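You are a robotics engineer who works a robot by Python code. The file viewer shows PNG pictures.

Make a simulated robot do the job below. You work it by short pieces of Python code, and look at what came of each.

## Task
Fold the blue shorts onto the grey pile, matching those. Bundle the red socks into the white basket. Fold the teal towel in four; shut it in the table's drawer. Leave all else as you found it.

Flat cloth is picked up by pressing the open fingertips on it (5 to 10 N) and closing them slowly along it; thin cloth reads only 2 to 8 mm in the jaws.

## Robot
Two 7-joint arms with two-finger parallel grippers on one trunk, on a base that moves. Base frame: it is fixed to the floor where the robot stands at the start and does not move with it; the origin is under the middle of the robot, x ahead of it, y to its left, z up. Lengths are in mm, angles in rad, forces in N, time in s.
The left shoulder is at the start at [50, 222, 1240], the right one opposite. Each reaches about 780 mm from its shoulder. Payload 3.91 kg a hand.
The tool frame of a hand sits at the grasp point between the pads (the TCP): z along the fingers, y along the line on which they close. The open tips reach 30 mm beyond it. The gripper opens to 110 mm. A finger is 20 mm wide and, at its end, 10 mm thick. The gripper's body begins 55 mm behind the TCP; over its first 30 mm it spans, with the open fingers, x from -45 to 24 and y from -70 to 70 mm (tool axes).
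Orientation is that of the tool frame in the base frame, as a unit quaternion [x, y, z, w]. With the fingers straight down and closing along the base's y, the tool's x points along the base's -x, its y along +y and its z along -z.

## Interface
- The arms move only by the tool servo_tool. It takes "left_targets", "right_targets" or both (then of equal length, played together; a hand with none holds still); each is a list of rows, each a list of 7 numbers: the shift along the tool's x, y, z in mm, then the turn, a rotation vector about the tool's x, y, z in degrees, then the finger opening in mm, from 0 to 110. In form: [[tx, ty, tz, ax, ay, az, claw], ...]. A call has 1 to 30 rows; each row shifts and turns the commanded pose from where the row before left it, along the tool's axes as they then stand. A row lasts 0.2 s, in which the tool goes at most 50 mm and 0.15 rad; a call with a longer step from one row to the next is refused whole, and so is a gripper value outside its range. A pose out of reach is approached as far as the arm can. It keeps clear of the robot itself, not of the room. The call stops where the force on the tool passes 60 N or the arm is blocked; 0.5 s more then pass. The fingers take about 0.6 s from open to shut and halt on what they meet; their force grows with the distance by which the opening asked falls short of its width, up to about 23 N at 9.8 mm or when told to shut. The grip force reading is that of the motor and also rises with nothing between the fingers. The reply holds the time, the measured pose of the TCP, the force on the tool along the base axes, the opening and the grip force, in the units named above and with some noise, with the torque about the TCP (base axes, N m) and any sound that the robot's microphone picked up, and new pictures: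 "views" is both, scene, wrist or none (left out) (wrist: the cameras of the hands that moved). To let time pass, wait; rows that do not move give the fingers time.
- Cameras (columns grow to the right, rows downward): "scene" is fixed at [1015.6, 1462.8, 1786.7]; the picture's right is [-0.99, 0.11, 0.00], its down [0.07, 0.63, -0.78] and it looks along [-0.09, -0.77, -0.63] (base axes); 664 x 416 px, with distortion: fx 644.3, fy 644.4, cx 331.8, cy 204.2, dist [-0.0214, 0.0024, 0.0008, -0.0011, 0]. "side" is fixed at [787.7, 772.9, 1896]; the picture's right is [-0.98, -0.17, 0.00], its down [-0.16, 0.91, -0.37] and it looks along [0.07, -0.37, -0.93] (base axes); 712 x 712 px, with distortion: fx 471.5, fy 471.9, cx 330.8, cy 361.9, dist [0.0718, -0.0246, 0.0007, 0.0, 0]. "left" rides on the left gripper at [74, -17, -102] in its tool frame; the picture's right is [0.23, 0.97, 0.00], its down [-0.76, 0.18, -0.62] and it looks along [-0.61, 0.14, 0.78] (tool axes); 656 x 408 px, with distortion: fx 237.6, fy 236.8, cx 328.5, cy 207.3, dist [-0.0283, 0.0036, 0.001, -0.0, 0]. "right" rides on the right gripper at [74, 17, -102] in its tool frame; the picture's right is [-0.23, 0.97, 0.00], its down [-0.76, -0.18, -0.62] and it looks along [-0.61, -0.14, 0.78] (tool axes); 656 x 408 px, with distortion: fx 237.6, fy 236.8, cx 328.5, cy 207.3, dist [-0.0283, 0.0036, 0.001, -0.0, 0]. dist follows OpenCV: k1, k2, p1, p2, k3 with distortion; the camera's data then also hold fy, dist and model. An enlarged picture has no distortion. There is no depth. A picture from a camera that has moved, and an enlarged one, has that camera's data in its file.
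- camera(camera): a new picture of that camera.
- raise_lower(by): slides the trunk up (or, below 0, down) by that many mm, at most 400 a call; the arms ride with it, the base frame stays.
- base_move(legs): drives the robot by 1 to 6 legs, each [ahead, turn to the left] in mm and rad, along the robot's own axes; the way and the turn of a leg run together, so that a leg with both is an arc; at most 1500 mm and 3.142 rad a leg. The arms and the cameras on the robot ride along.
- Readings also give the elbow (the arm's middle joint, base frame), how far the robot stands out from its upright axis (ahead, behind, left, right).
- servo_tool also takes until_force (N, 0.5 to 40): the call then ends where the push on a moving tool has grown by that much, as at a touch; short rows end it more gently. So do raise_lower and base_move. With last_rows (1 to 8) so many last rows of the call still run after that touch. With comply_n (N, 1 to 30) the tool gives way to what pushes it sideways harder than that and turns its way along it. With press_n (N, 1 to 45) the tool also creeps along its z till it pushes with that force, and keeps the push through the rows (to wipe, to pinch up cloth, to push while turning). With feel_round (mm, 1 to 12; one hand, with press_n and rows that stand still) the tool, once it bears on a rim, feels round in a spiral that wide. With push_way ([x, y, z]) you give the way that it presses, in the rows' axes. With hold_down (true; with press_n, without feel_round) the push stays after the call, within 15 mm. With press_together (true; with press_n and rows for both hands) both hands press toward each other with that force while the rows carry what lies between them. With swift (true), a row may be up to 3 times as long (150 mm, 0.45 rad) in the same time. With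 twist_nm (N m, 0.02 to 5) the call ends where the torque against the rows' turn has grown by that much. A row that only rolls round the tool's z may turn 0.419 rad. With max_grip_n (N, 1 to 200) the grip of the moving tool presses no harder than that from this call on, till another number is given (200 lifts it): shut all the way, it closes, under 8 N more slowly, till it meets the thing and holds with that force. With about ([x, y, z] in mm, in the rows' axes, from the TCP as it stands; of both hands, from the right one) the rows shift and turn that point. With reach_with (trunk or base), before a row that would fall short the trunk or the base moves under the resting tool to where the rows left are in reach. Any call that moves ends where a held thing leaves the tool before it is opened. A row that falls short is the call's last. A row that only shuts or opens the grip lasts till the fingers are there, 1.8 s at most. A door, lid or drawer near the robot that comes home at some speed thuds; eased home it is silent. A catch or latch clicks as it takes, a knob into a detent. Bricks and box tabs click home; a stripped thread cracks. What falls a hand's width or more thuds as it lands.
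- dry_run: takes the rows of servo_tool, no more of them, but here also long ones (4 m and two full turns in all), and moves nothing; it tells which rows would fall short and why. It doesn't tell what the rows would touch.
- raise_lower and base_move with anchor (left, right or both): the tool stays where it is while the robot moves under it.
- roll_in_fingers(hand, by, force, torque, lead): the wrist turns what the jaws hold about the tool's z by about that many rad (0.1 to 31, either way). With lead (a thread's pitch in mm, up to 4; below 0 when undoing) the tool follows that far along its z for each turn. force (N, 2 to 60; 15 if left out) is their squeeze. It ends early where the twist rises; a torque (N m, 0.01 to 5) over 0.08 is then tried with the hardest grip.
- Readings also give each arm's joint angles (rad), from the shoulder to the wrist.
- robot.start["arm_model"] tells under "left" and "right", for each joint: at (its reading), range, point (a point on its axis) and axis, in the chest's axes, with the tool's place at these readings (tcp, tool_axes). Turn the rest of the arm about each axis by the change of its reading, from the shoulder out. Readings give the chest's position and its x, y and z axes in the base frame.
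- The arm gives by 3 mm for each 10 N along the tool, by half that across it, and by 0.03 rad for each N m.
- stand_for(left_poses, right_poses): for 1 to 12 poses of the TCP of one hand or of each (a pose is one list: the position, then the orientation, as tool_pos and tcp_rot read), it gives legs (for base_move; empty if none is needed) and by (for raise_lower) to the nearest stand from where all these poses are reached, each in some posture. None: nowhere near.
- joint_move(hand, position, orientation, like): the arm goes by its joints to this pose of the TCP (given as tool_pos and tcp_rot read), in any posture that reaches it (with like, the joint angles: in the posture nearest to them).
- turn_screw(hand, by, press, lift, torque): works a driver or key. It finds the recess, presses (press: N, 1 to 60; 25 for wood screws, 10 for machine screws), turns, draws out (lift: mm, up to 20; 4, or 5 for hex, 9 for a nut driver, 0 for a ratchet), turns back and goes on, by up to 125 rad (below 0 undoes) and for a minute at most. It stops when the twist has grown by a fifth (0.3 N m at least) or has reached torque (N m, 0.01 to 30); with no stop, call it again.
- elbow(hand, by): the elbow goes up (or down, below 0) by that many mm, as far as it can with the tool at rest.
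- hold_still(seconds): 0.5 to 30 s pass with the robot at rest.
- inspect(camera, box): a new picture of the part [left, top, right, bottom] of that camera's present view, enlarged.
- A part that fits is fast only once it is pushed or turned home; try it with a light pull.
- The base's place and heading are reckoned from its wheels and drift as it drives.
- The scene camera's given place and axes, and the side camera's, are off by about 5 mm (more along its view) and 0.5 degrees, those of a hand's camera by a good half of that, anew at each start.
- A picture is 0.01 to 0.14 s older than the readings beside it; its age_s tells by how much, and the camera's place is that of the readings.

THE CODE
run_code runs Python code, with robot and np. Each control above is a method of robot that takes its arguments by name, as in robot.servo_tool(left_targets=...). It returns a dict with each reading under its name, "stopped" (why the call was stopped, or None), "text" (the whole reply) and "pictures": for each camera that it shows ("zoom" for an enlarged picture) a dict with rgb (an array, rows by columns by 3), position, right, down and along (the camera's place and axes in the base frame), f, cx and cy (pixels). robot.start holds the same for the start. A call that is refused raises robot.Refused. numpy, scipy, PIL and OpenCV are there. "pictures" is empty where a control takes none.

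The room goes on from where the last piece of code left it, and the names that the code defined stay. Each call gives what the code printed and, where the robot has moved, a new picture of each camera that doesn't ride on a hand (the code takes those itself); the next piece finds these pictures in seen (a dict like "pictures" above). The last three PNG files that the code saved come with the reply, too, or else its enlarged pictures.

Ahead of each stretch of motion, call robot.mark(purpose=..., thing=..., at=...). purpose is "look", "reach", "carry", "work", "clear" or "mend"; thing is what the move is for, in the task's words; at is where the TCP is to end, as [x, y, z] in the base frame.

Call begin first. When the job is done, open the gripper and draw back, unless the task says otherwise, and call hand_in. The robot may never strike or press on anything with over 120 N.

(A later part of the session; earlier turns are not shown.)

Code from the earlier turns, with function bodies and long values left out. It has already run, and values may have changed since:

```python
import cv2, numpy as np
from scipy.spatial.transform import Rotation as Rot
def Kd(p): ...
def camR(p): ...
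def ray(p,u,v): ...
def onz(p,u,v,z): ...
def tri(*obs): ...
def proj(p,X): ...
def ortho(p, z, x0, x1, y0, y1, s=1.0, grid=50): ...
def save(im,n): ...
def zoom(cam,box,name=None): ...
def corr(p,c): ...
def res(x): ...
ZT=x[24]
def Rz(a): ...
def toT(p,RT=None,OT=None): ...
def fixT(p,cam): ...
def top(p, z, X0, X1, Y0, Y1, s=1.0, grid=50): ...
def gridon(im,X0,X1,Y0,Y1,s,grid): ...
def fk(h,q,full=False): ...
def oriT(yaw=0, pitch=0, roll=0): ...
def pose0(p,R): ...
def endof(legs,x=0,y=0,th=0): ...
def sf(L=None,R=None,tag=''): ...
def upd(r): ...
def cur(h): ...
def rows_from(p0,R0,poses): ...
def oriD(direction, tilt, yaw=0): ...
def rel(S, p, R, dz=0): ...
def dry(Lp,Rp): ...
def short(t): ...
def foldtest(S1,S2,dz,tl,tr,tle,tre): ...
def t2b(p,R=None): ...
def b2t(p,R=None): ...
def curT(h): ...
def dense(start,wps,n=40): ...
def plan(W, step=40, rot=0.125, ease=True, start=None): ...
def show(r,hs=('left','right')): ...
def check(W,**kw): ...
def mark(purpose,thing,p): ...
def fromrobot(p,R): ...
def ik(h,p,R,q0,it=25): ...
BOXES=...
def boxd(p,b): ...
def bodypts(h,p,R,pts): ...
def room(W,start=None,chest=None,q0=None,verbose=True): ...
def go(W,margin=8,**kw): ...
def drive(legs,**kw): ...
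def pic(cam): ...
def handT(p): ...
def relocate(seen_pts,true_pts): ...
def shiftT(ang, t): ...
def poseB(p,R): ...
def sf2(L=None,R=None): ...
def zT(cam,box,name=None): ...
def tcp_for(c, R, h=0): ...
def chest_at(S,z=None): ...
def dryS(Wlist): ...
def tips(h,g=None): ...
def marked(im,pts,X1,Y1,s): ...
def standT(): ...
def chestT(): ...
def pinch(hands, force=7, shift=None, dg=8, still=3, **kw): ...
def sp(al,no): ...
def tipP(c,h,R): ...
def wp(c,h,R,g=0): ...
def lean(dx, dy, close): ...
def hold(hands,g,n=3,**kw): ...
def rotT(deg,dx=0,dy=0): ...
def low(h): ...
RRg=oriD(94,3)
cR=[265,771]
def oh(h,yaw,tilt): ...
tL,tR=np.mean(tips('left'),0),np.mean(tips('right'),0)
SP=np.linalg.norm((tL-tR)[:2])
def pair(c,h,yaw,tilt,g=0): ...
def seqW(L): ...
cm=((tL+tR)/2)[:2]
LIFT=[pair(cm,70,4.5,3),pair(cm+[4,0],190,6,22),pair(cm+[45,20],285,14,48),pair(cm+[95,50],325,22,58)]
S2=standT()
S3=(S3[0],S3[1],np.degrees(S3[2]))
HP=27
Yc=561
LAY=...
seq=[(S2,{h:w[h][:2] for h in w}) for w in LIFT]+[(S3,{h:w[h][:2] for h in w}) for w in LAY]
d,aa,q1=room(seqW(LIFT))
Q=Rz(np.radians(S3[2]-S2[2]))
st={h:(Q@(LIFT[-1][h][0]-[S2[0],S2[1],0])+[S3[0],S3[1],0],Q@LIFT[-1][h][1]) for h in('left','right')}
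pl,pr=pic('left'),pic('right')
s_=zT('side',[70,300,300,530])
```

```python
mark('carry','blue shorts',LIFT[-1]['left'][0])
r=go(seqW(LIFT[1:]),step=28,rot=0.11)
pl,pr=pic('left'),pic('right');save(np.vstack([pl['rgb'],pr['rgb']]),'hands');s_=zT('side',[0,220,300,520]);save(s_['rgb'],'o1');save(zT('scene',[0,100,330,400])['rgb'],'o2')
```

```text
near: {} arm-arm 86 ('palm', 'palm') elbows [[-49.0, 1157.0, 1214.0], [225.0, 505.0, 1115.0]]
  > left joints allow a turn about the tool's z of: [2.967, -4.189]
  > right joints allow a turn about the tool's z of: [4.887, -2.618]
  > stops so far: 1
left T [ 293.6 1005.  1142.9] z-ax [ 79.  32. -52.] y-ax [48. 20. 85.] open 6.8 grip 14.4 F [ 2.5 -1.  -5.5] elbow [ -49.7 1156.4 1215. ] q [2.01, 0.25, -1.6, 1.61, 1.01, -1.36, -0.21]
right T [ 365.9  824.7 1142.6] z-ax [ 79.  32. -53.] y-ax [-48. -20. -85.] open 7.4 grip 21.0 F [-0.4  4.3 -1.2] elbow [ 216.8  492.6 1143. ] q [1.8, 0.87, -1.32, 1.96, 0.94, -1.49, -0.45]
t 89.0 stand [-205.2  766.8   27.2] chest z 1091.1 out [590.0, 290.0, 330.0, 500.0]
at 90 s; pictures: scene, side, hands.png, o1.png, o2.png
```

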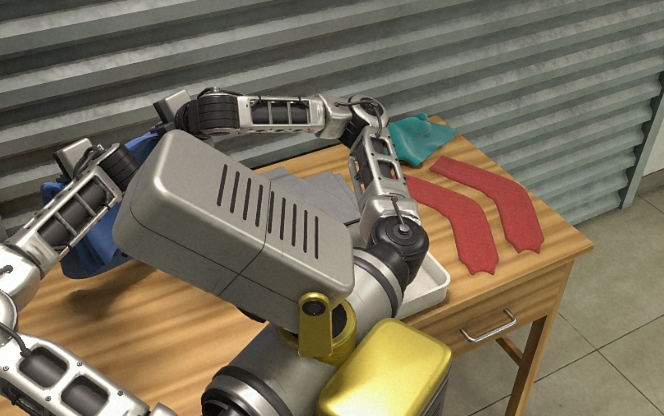

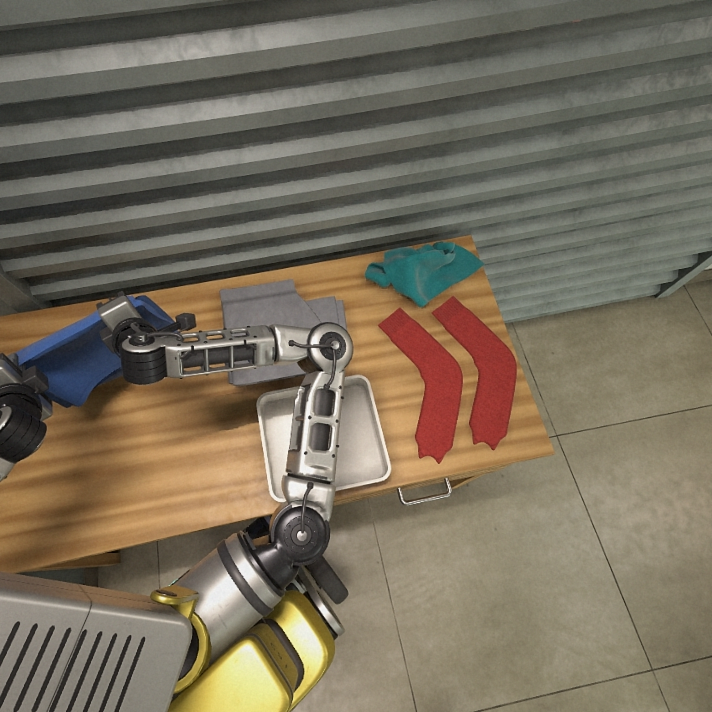

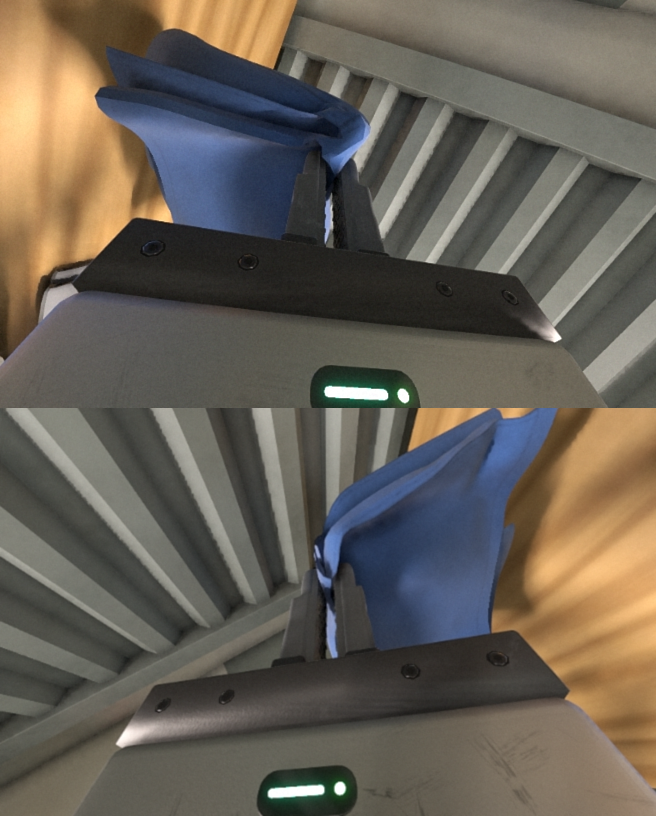

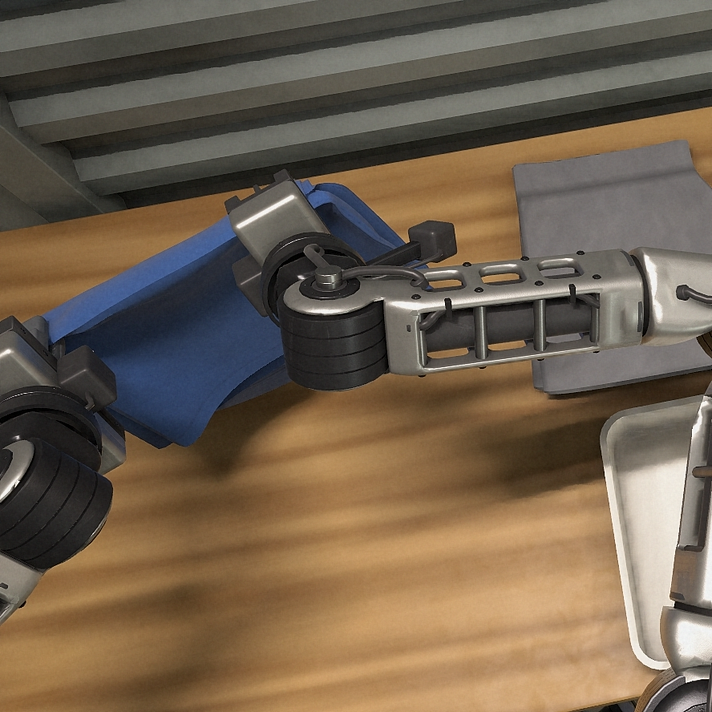

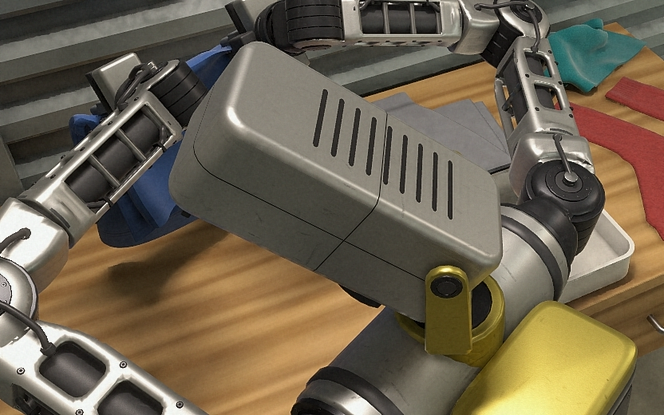

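```python
mark('carry','blue shorts',[380,663,1143])
r=drive([[45,np.radians(-37)]])
pl,pr=pic('left'),pic('right');save(np.vstack([pl['rgb'],pr['rgb']]),'hands')
save(np.hstack([top(handT(pl),ZT,-50,700,500,1400,s=0.8),top(handT(pr),ZT+3,-50,700,-100,800,s=0.8)]),'o1')
```

```text
> stops so far: 1
left T [ 379.7  670.6 1142.4] z-ax [ 82. -21. -53.] y-ax [ 51. -13.  85.] open 6.8 grip 14.6 F [ 1.8 -2.3 -5.8] elbow [ 193.1  995.9 1215. ] q [2.01, 0.25, -1.59, 1.61, 1.01, -1.37, -0.21]
right T [ 332.   482.3 1142.8] z-ax [ 82. -21. -53.] y-ax [-51.  13. -85.] open 7.4 grip 21.5 F [ 4.2  3.9 -0.6] elbow [  16.2  303.6 1144. ] q [1.8, 0.86, -1.32, 1.96, 0.94, -1.5, -0.45]
t 91.7 stand [-162.5  774.2   -9.2] chest z 1091.1 out [580.0, 290.0, 330.0, 500.0]
at 92 s; pictures: scene, side, hands.png, o1.png
```

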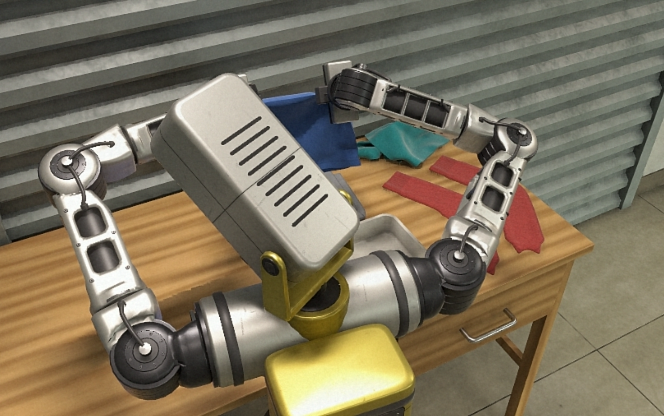

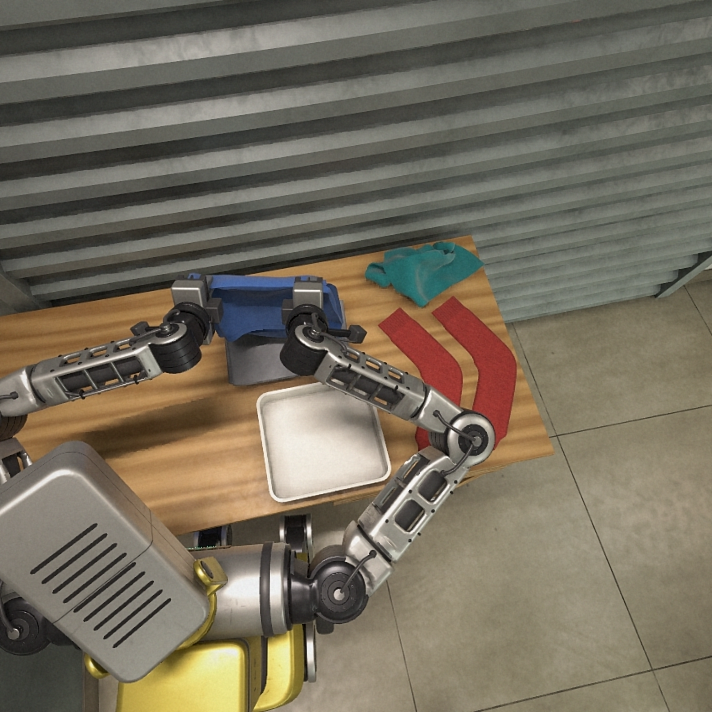

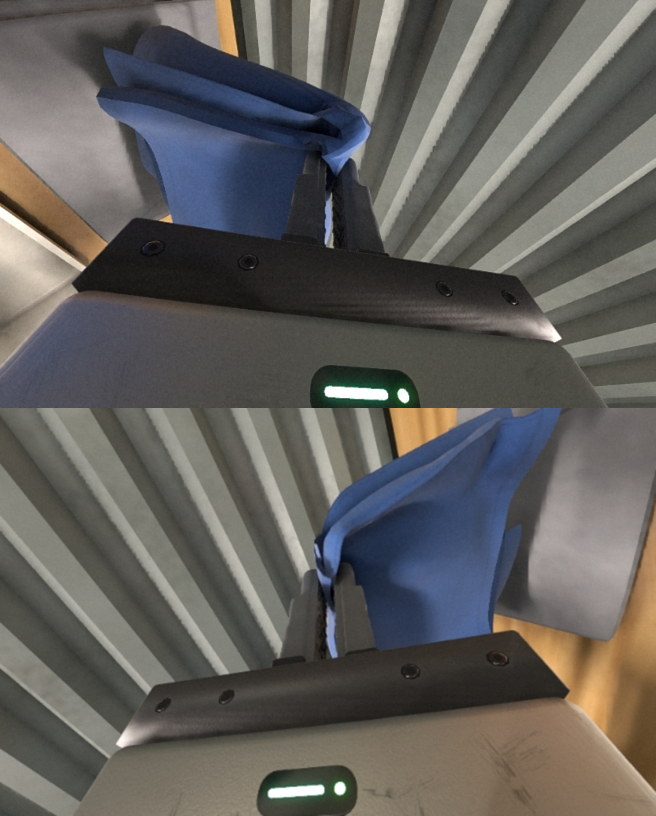

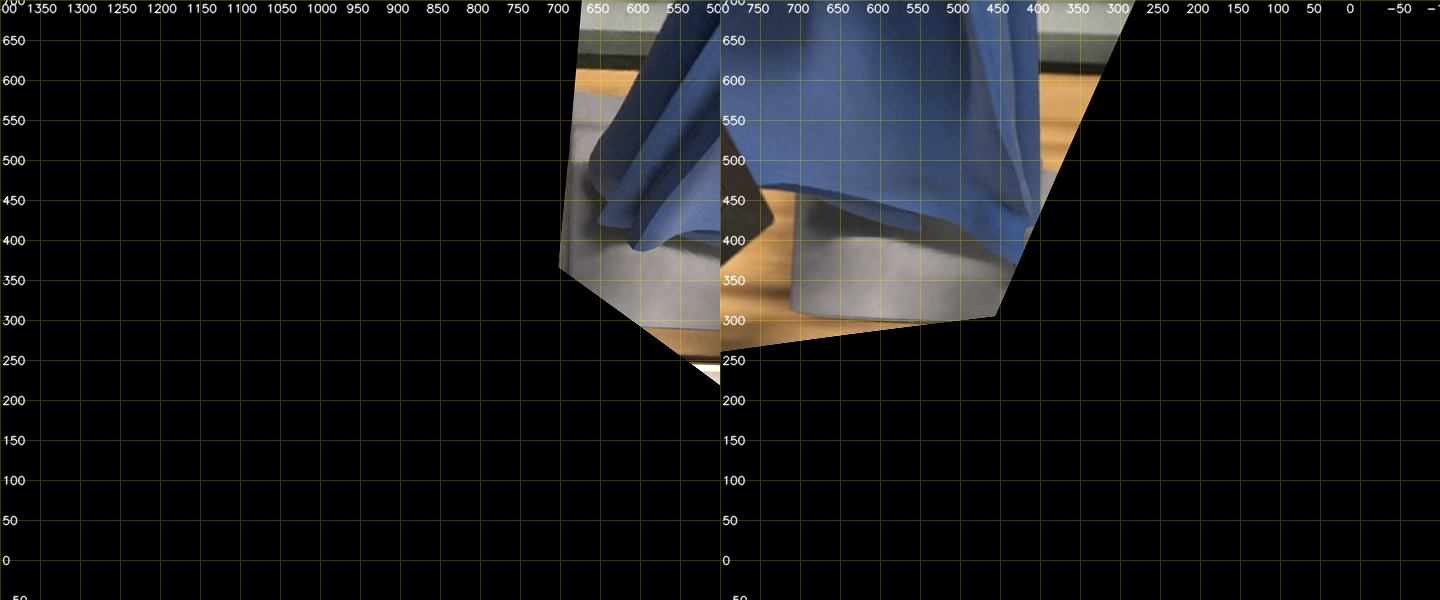

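```python
save(np.hstack([top(handT(pl),ZT+24,220,660,380,760,s=1.5),top(handT(pr),ZT+24,220,660,380,760,s=1.5)]),'o1')
print('front L corner',onz(handT(pr),610,232,ZT+27))
a=zT('side',[150,240,370,400],'hs');b=zT('scene',[240,50,420,190],'hc');save(a['rgb'],'o2');save(b['rgb'],'o3')
print(tips('left'),tips('right'))
```

```text
front L corner [305.1 691.7 829. ]
[array([ 400.1,  665.4, 1119.4]), array([ 408.7,  663.3, 1133.7])] [array([ 361.1,  474.7, 1134.3]), array([ 352.1,  476.9, 1119.6])]
at 94 s; pictures: o1.png, o2.png, o3.png
```

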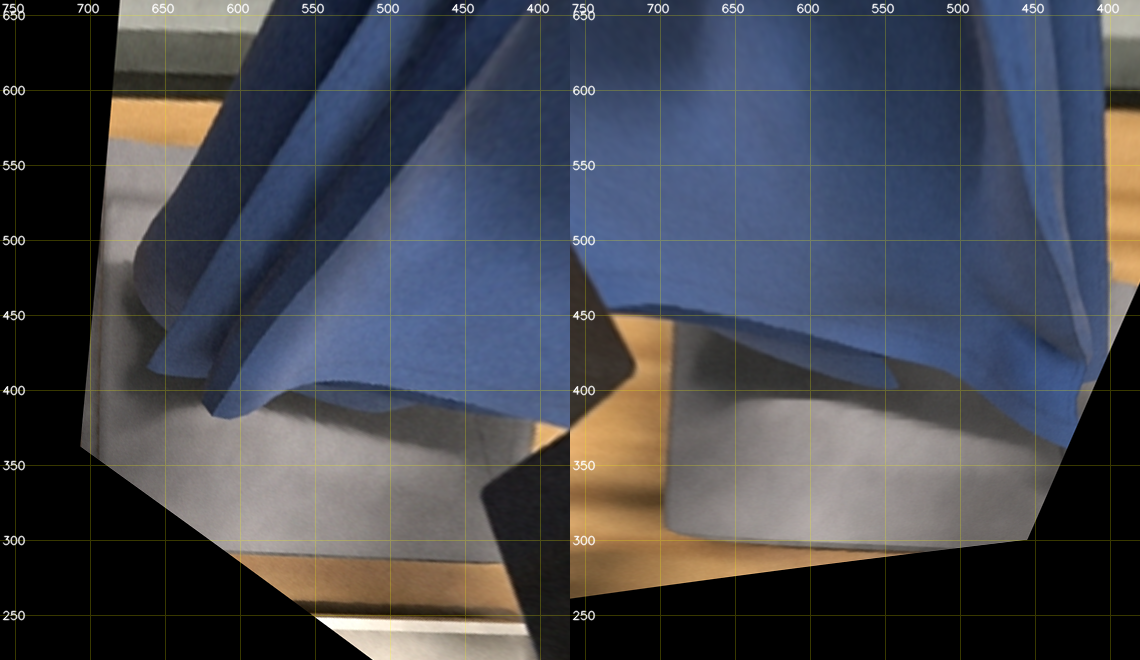

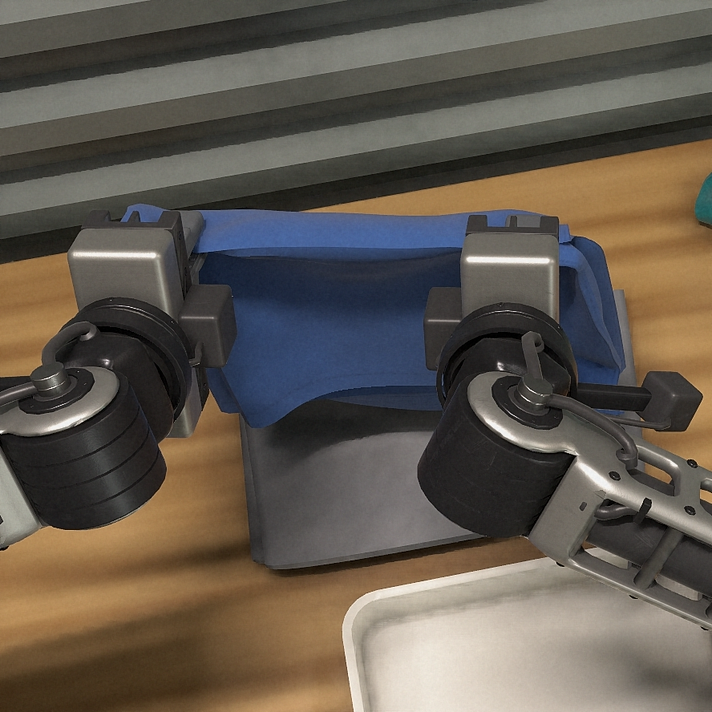

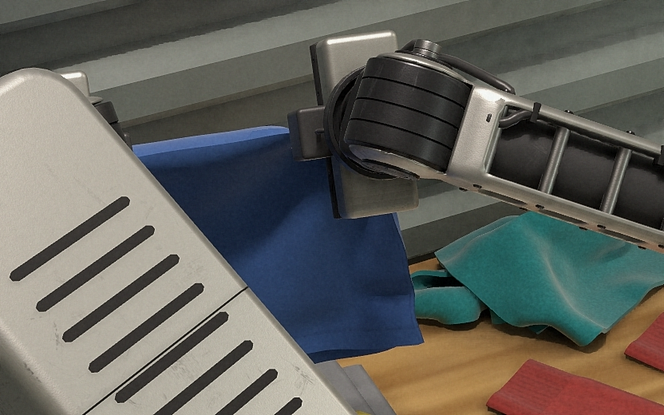

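```python
rotT(0.7,3,2)
L_,R_=handT(pl),handT(pr);tp=(np.mean(tips('left'),0),np.mean(tips('right'),0));print(tp)
for n,o in(('hem inner, outer leg',((L_,97,96),(a,258,427))),('hem inner, inner leg',((L_,104,49),(a,222,412))),('waist outer',((R_,515,117),(b,316,361))),('hem outer',((R_,558,0),(b,423,343)))):
    x,e=tri(*o);print(n,x-[0,0,ZT],e)
```

```text
stand [-159.5  776.2   -8.5]
(array([ 408.7,  673.3, 1126.5]), array([ 363.2,  484.2, 1126.9]))
hem inner, outer leg [361.9 675.2 139.4] [0.5, 0.5]
hem inner, inner leg [385.8 699.6 125.8] [1.3, 1.3]
waist outer [342.1 508.8 155. ] [3.6, 3.6]
hem outer [312.3 436.2 164.5] [3.3, 3.3]
at 94 s; pictures: none, as the robot has not moved
```

```python
Yc=562
LAY=[pair([540,Yc+4],HP+297,-4,64),pair([596,Yc],HP+280,-1.5,68),pair([588,Yc],HP+246,-1.5,66),pair([552,Yc],HP+203,-1.5,60),pair([484,Yc],HP+162,-1.5,50),pair([412,Yc],HP+100,-1.5,38),pair([368,Yc],HP+56,-1.5,30)]
print(check(seqW(LAY)))
mark('carry','blue shorts',LAY[-1]['left'][0])
r=go(seqW(LAY),step=24,rot=0.1)
pl,pr=pic('left'),pic('right');save(np.vstack([pl['rgb'],pr['rgb']]),'hands');a=zT('side',[190,245,380,415]);save(a['rgb'],'o1');save(top(a,ZT+35,230,640,340,760,s=1.7),'o2')
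```

```text
(15, 'every row is in reach')
near: {('left', 'back wall'): (32, 'tip'), ('left', 'pile'): (44, 'tip'), ('right', 'back wall'): (37, 'tip'), ('right', 'pile'): (44, 'tip')} arm-arm 84 ('palm', 'palm') elbows [[218.0, 947.0, 1102.0], [20.0, 300.0, 1069.0]]
  > left joints allow a turn about the tool's z of: [2.967, -3.84]
  > right joints allow a turn about the tool's z of: [5.061, -2.269]
  > stops so far: 1
left T [355.9 659.7 911.1] z-ax [ 50.  -1. -87.] y-ax [87. -2. 50.] open 6.2 grip 13.7 F [ 3.3 -1.6 -2. ] elbow [ 218.2  945.9 1101. ] q [1.61, 0.07, -1.67, 1.42, 1.1, -1.44, -0.05]
right T [350.6 464.2 911.2] z-ax [ 50.  -1. -87.] y-ax [-87.   2. -50.] open 6.8 grip 19.7 F [ 3.3  3.3 -2.5] elbow [  20.2  300.1 1068. ] q [1.44, 0.9, -1.45, 1.74, 1.14, -1.22, -0.8]
t 99.2 stand [-159.4  776.2   -8.5] chest z 1090.9 out [580.0, 290.0, 290.0, 510.0]
at 99 s; pictures: scene, side, hands.png, o1.png, o2.png
```

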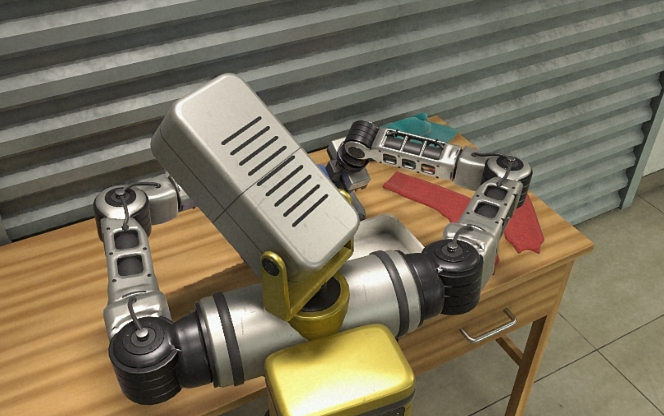

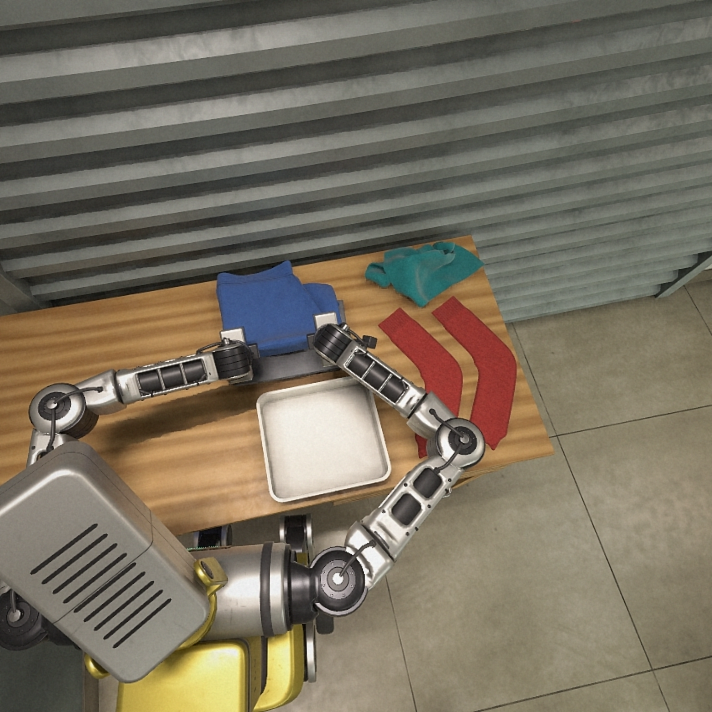

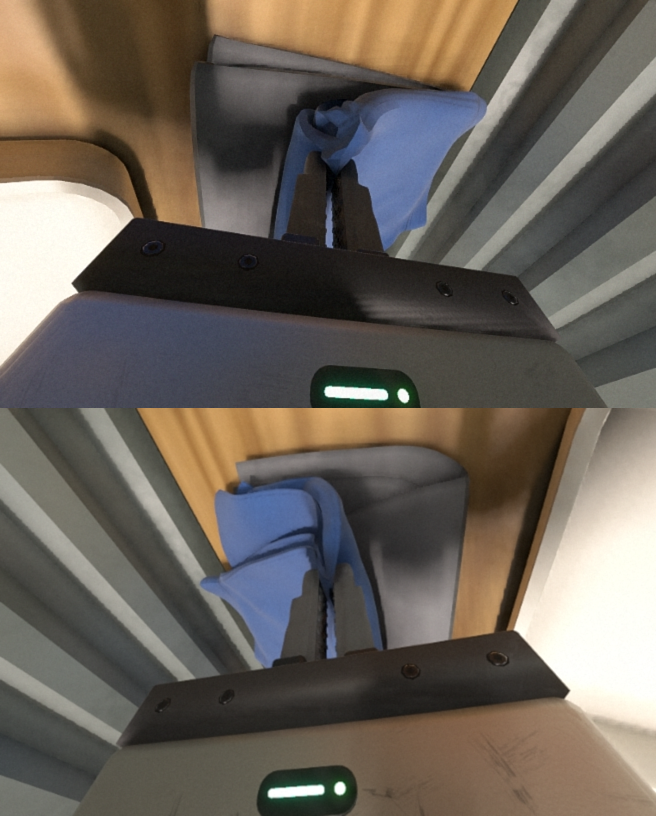

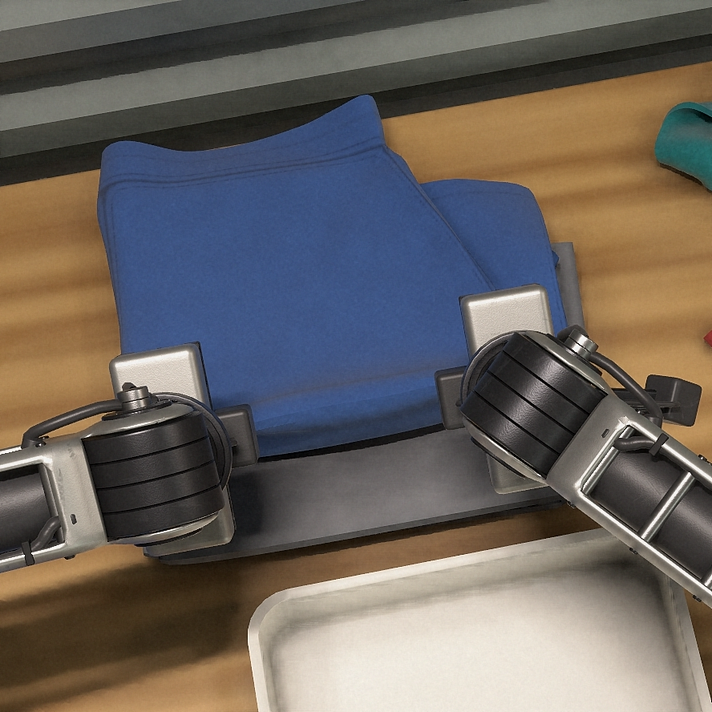

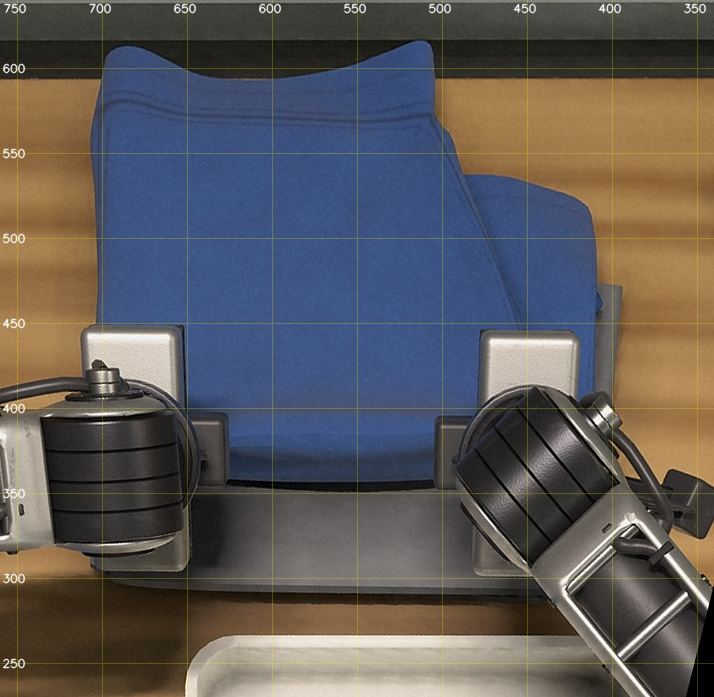

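```python
LAY2=[pair([342,Yc],HP+32,-1.5,30),pair([320,Yc],HP+16,-1.5,30)]
mark('carry','blue shorts',LAY2[-1]['left'][0])
r=go(seqW(LAY2),step=16,rot=0.1,margin=2)
pl,pr=pic('left'),pic('right');save(np.vstack([pl['rgb'],pr['rgb']]),'hands');a=zT('side',[190,245,380,415]);save(a['rgb'],'o1');save(top(a,ZT+35,230,640,340,760,s=1.7),'o2')
```

```text
near: {('left', 'basket'): (20, 'hand'), ('left', 'pile'): (4, 'tip'), ('right', 'basket'): (20, 'hand'), ('right', 'pile'): (4, 'tip')} arm-arm 86 ('palm', 'palm') elbows [[218.0, 948.0, 1082.0], [-14.0, 282.0, 1056.0]]
  > left joints allow a turn about the tool's z of: [3.316, -3.84]
  > right joints allow a turn about the tool's z of: [3.84, -2.443]
  > stops so far: 1
left T [308.1 660.4 872.4] z-ax [ 51.  -2. -86.] y-ax [86. -2. 51.] open 6.8 grip 15.0 F [ 6.  -2.4  3.5] elbow [ 218.8  947.8 1085. ] q [1.56, 0.08, -1.74, 1.59, 1.02, -1.45, 0.15]
right T [302.9 465.2 872.1] z-ax [ 51.  -1. -86.] y-ax [-86.   2. -51.] open 7.1 grip 20.7 F [3.9 2.7 2.1] elbow [ -13.6  282.2 1056. ] q [1.35, 1.03, -1.49, 1.94, 1.02, -1.15, -0.68]
t 100.6 stand [-159.6  776.2   -8.5] chest z 1091.9 out [530.0, 290.0, 290.0, 530.0]
at 101 s; pictures: scene, side, hands.png, o1.png, o2.png
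```

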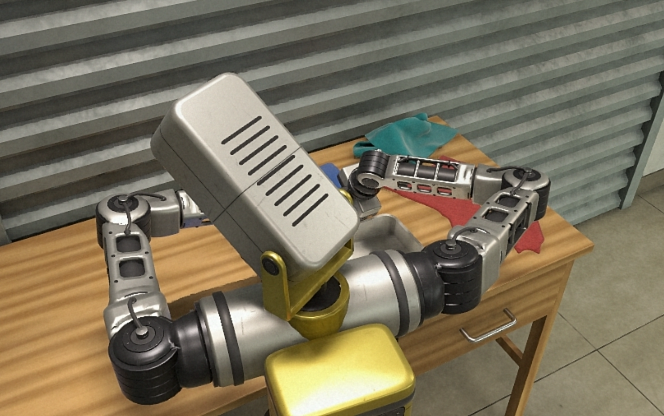

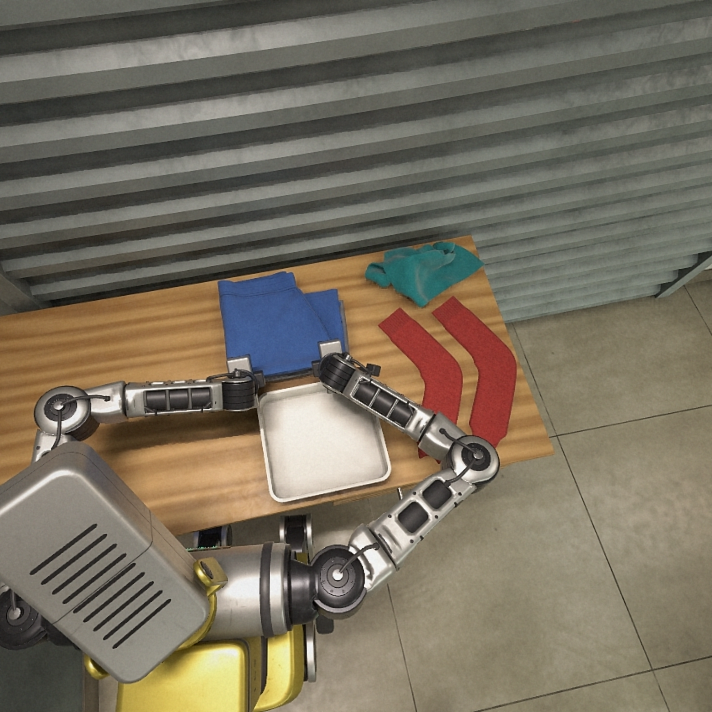

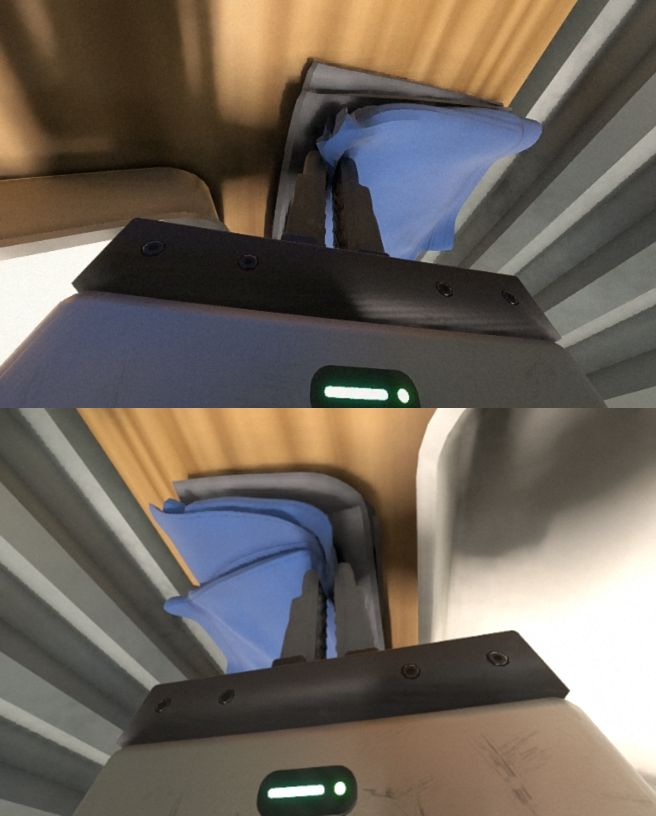

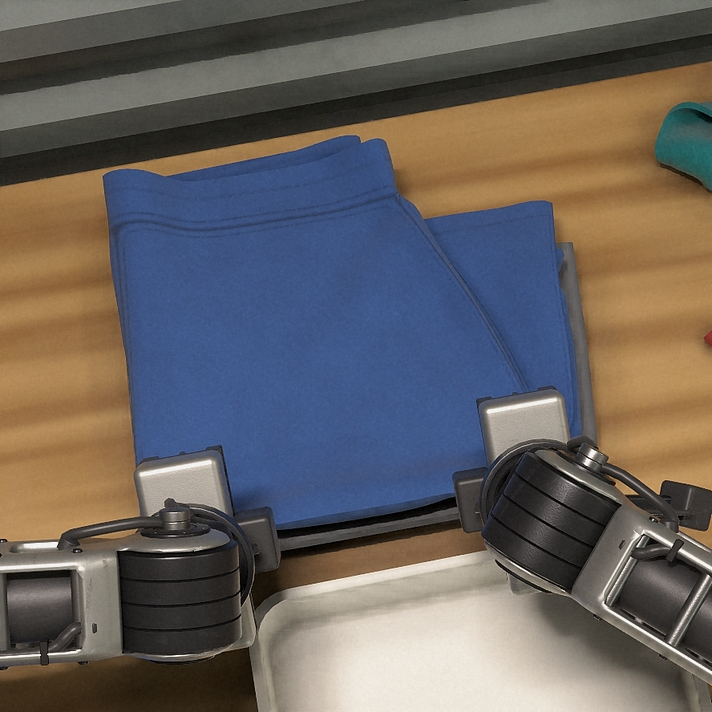

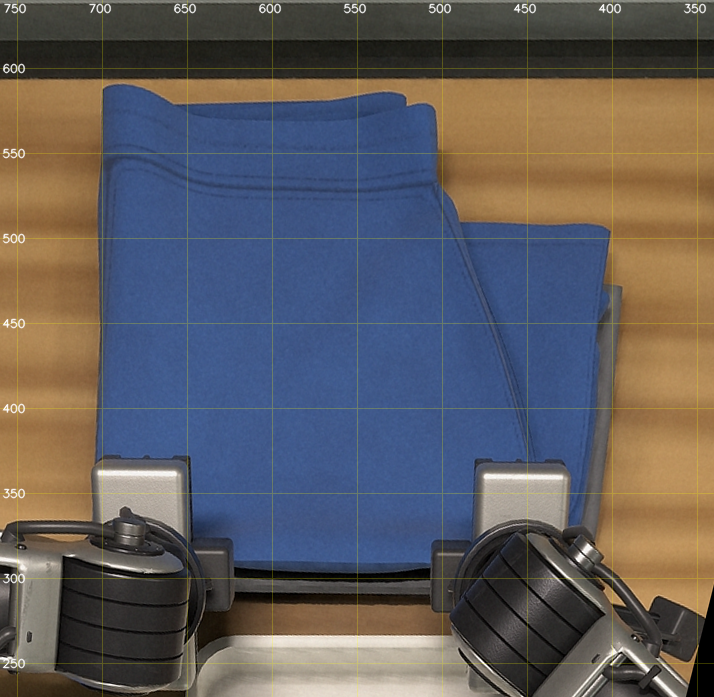

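```python
W={}
for h in('left','right'):
    p,R=curT(h);up=R[:,1]*np.sign(R[2,1])
    W[h]=[(p+up*5+[0,0,1],R,18),(p+up*9+[0,0,2],R,30),(p+up*9+[0,0,2]-R[:,2]*22+[-6,0,0],R,32),(p+up*9-R[:,2]*70+[-8,0,8],R,40)]
mark('clear','blue shorts',W['left'][-1][0])
r=go(W,step=14,margin=0,quiet=True)
s_=zT('side',[340,270,570,500]);save(top(s_,ZT+5,0,480,-20,400,s=2),'o2')
Rt=oriD(67,0)
W={'left':[([265,760,990],oh('left',0,30),50),([250,860,1000],oh('left',5,30),60)],'right':[([200,330,985],lean(15,0,80),55),(tcp_for([92,119],Rt,45),Rt,64)]}
mark('reach','red socks',W['right'][-1][0])
r=go(W)
pr=pic('right');a=zT('side',[190,245,380,415]);save(a['rgb'],'o1');save(marked(top(handT(pr),ZT+6,-20,330,-30,350,s=2),tips('right'),330,350,2),'o3')
```

```text
near: {('left', 'basket'): (39, 'tip'), ('left', 'pile'): (39, 'tip'), ('right', 'basket'): (33, 'tip'), ('right', 'pile'): (38, 'tip')} arm-arm 86 ('palm', 'palm') elbows [[217.0, 950.0, 1124.0], [-37.0, 270.0, 1082.0]]
near: {} arm-arm 156 ('palm', 'palm') elbows [[175.0, 1139.0, 1148.0], [-163.0, 251.0, 1091.0]]
  > left joints allow a turn about the tool's z of: [3.142, -2.793]
  > right joints allow a turn about the tool's z of: [4.538, -1.396]
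  > stops so far: 1
left T [ 250.   860.5 1000. ] z-ax [ 50.   4. -87.] y-ax [86.  8. 50.] open 59.8 grip 0.0 F [ 0.7 -2.  -2.5] elbow [ 173.8 1140.4 1145. ] q [1.8, 0.74, -1.51, 2.29, 1.33, -1.72, 0.16]
right T [ 92.  119.9 877.6] z-ax [  -0.    1. -100.] y-ax [-92.  39.   0.] open 63.9 grip 0.1 F [ 0.4  1.7 -0.1] elbow [-163.   251.7 1088. ] q [1.31, 1.56, -1.39, 1.3, 1.59, -1.5, -1.58]
t 106.3 stand [-159.5  776.1   -8.5] chest z 1090.4 out [440.0, 290.0, 470.0, 710.0]
at 106 s; pictures: scene, side, o2.png, o1.png, o3.png
```

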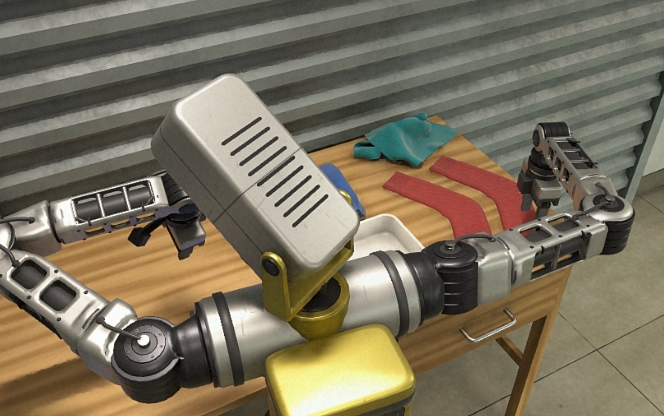

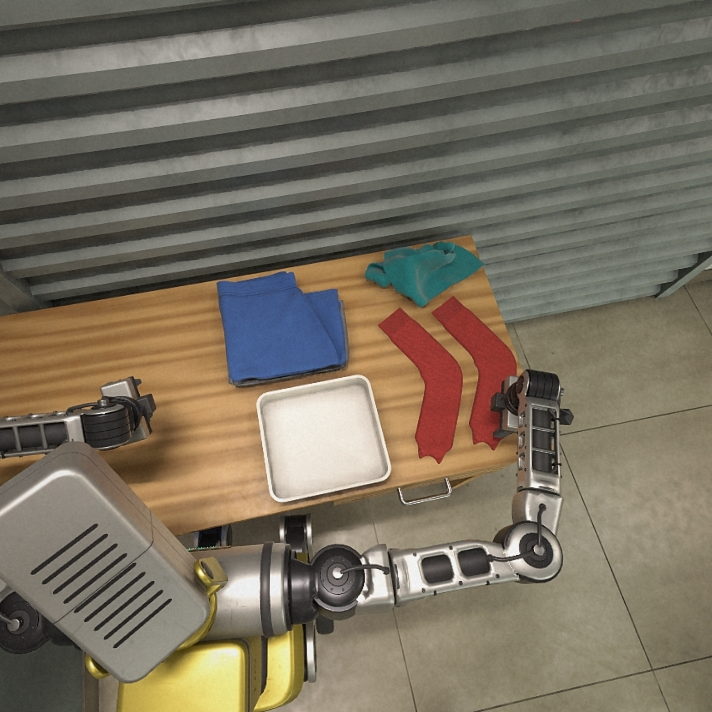

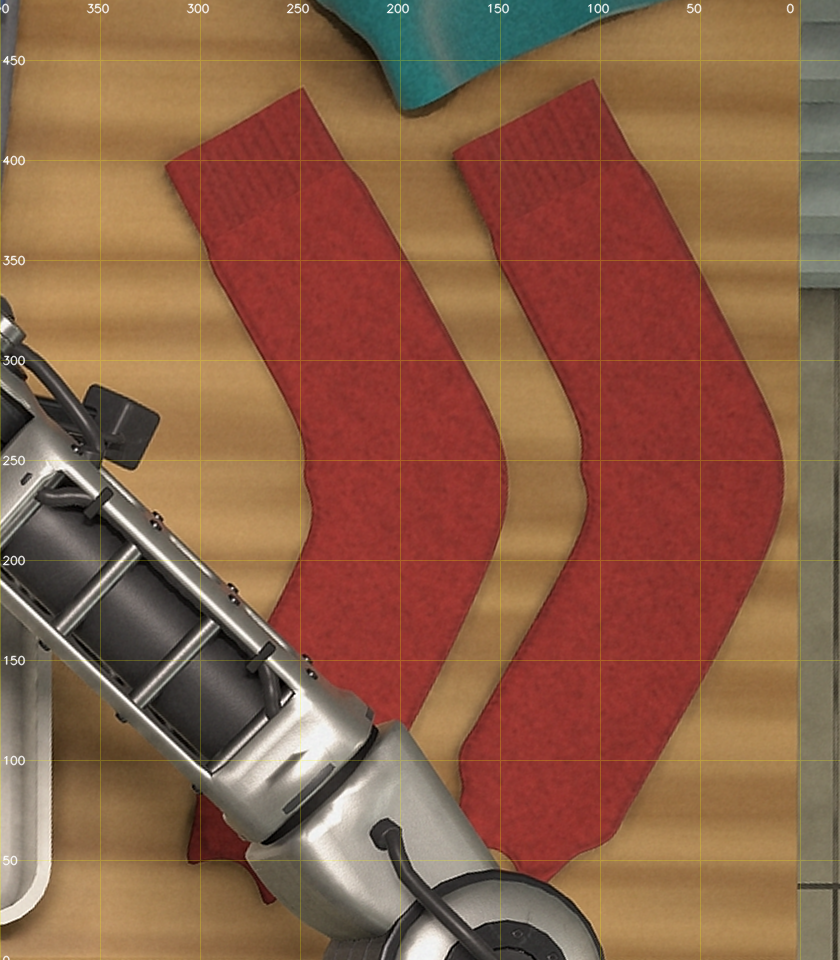

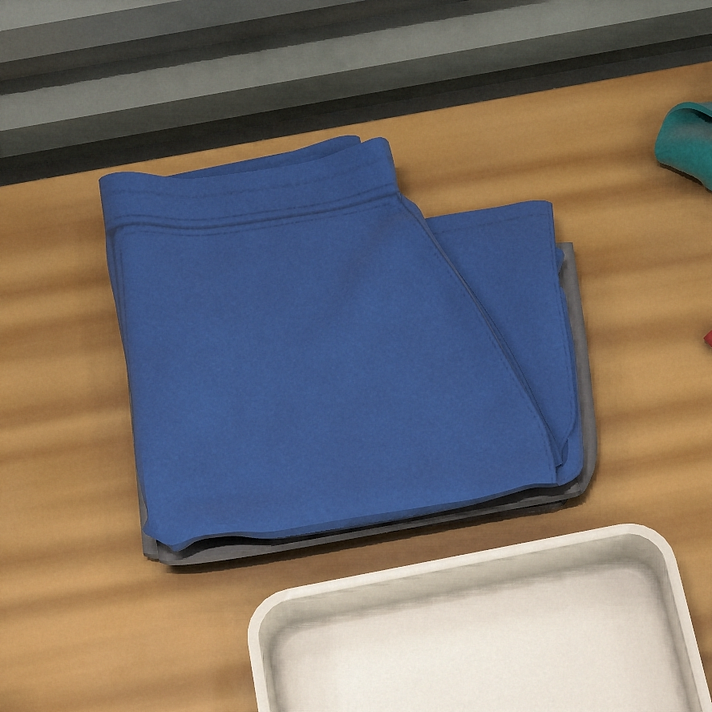

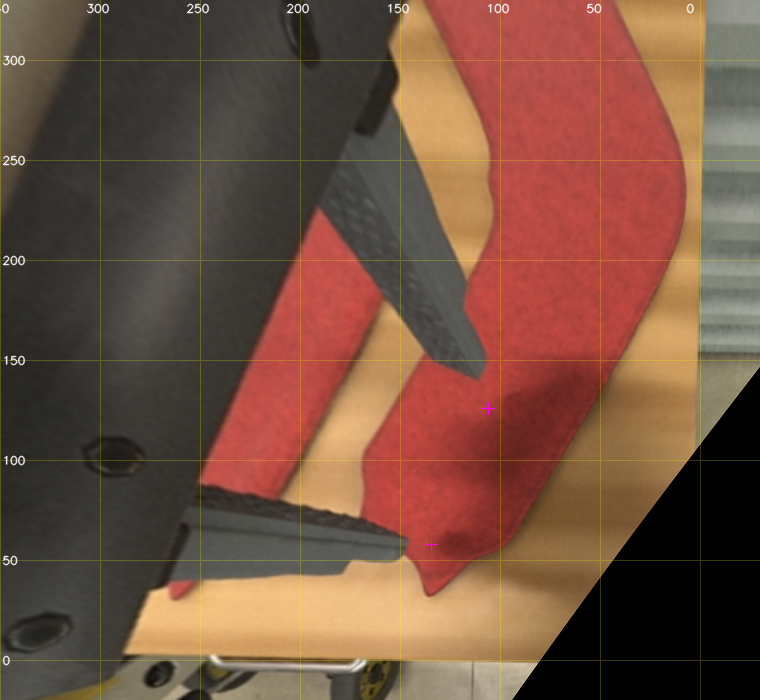

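```python
BOXES['pile']=([292,390,ZT],[590,710,ZT+45])
Rt=oriD(82,0);ct=[93,121]
mark('reach','red socks',tcp_for(ct,Rt,3))
r=go({'right':[(tcp_for(ct,Rt,9),Rt,64)]},step=25,quiet=True)
mark('work','red socks',tcp_for(ct,Rt,3))
r=pinch(['right'],force=7)
g0=np.mean(tips('right'),0)[:2];dS=np.array([np.cos(np.radians(-8)),np.sin(np.radians(-8))])
def ws(c,h,tilt,g=0,yaw=-8): return wp(c,h,oh('right',yaw,tilt),g)
W={'right':[ws(g0+dS*25,70,6),ws(g0+dS*130,200,25),ws(g0+dS*240+[0,20],325,45),ws([432,207],350,52)]}
print(check(W));room(W)
pr=pic('right');save(pr['rgb'],'o1')
```

```text
near: {} arm-arm 452 ('wrist', 'upper') elbows [[174.0, 1140.0, 1145.0], [-159.0, 251.0, 1084.0]]
  > left_mean force: [-1.63, -1.37, -2.71]
  > right_mean force: [2.01, -0.36, 5.66]
  > right joints allow a turn about the tool's z of: [4.712, -1.047]
  > stops so far: 1
right T [ 93.1 121.2 832.5] z-ax [   1.   -0. -100.] y-ax [-99.  14.  -1.] open 4.7 grip 15.5 F [0.5 1.7 6.9] elbow [-158.9  251.4 1083. ] q [1.22, 1.54, -1.44, 1.29, 1.62, -1.35, -1.83]
t 112.3 stand [-159.7  776.7   -8.5] chest z 1090.4 out [440.0, 290.0, 470.0, 710.0]
right tip low z over table 0.4
(15, 'every row is in reach')
near: {} arm-arm 379 ('wrist', 'upper') elbows [[174.0, 1141.0, 1145.0], [24.0, 308.0, 1140.0]]
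at 112 s; pictures: scene, side, o1.png
```

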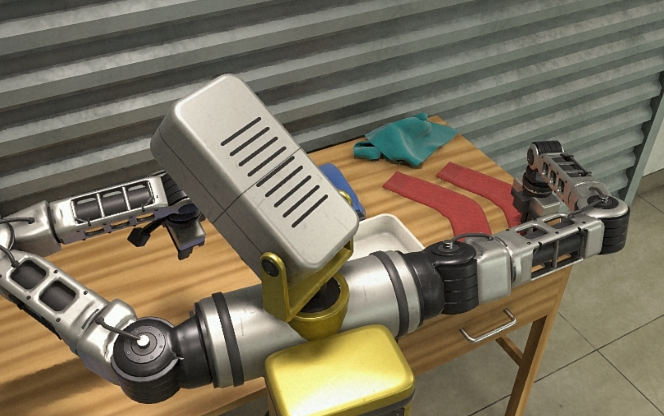

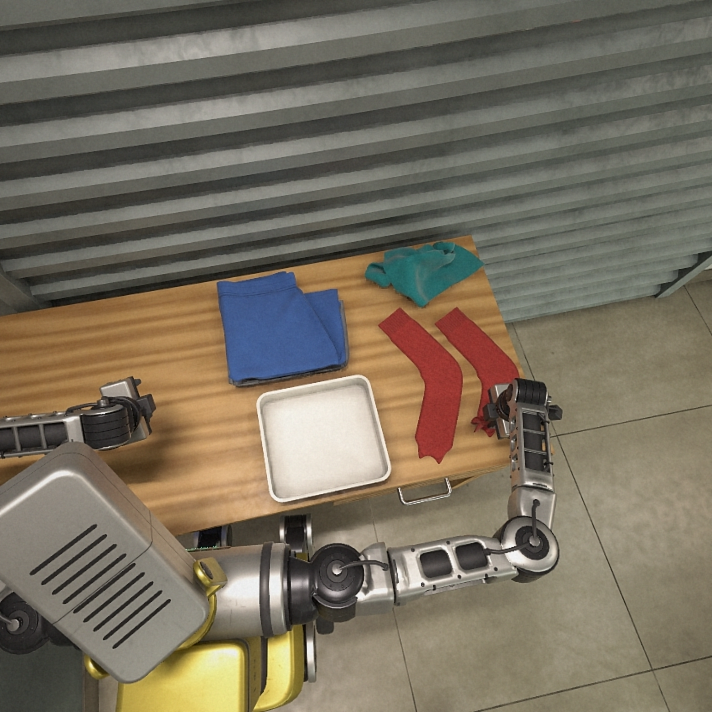

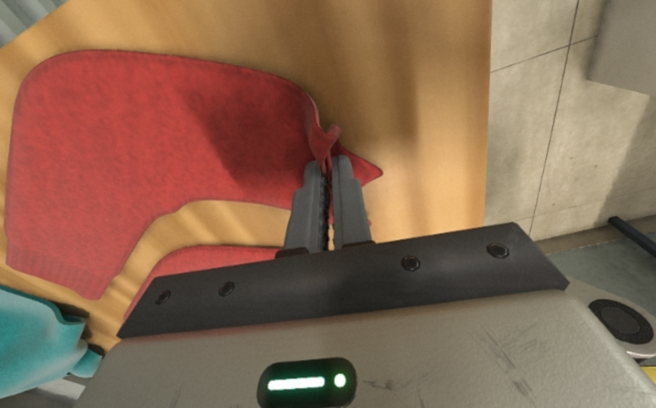

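```python
mark('carry','red socks',W['right'][-1][0])
r=go(W,step=36)
pr=pic('right');a=zT('side',[340,220,570,450]);b=zT('scene',[340,20,580,290]);save(pr['rgb'],'o1');save(a['rgb'],'o2');save(b['rgb'],'o3')
```

```text
near: {} arm-arm 379 ('wrist', 'upper') elbows [[174.0, 1141.0, 1145.0], [24.0, 308.0, 1140.0]]
  > right joints allow a turn about the tool's z of: [4.712, -1.222]
  > stops so far: 1
right T [ 411.4  209.2 1162.7] z-ax [ 77. -11. -62.] y-ax [-62.   9. -78.] open 4.7 grip 15.2 F [ 0.9  3.6 -0.6] elbow [  26.   307.6 1140. ] q [1.77, 0.86, -1.1, 0.83, 1.3, -1.22, -1.66]
t 116.5 stand [-159.5  776.1   -8.5] chest z 1090.2 out [680.0, 290.0, 470.0, 580.0]
at 117 s; pictures: scene, side, o1.png, o2.png, o3.png
```

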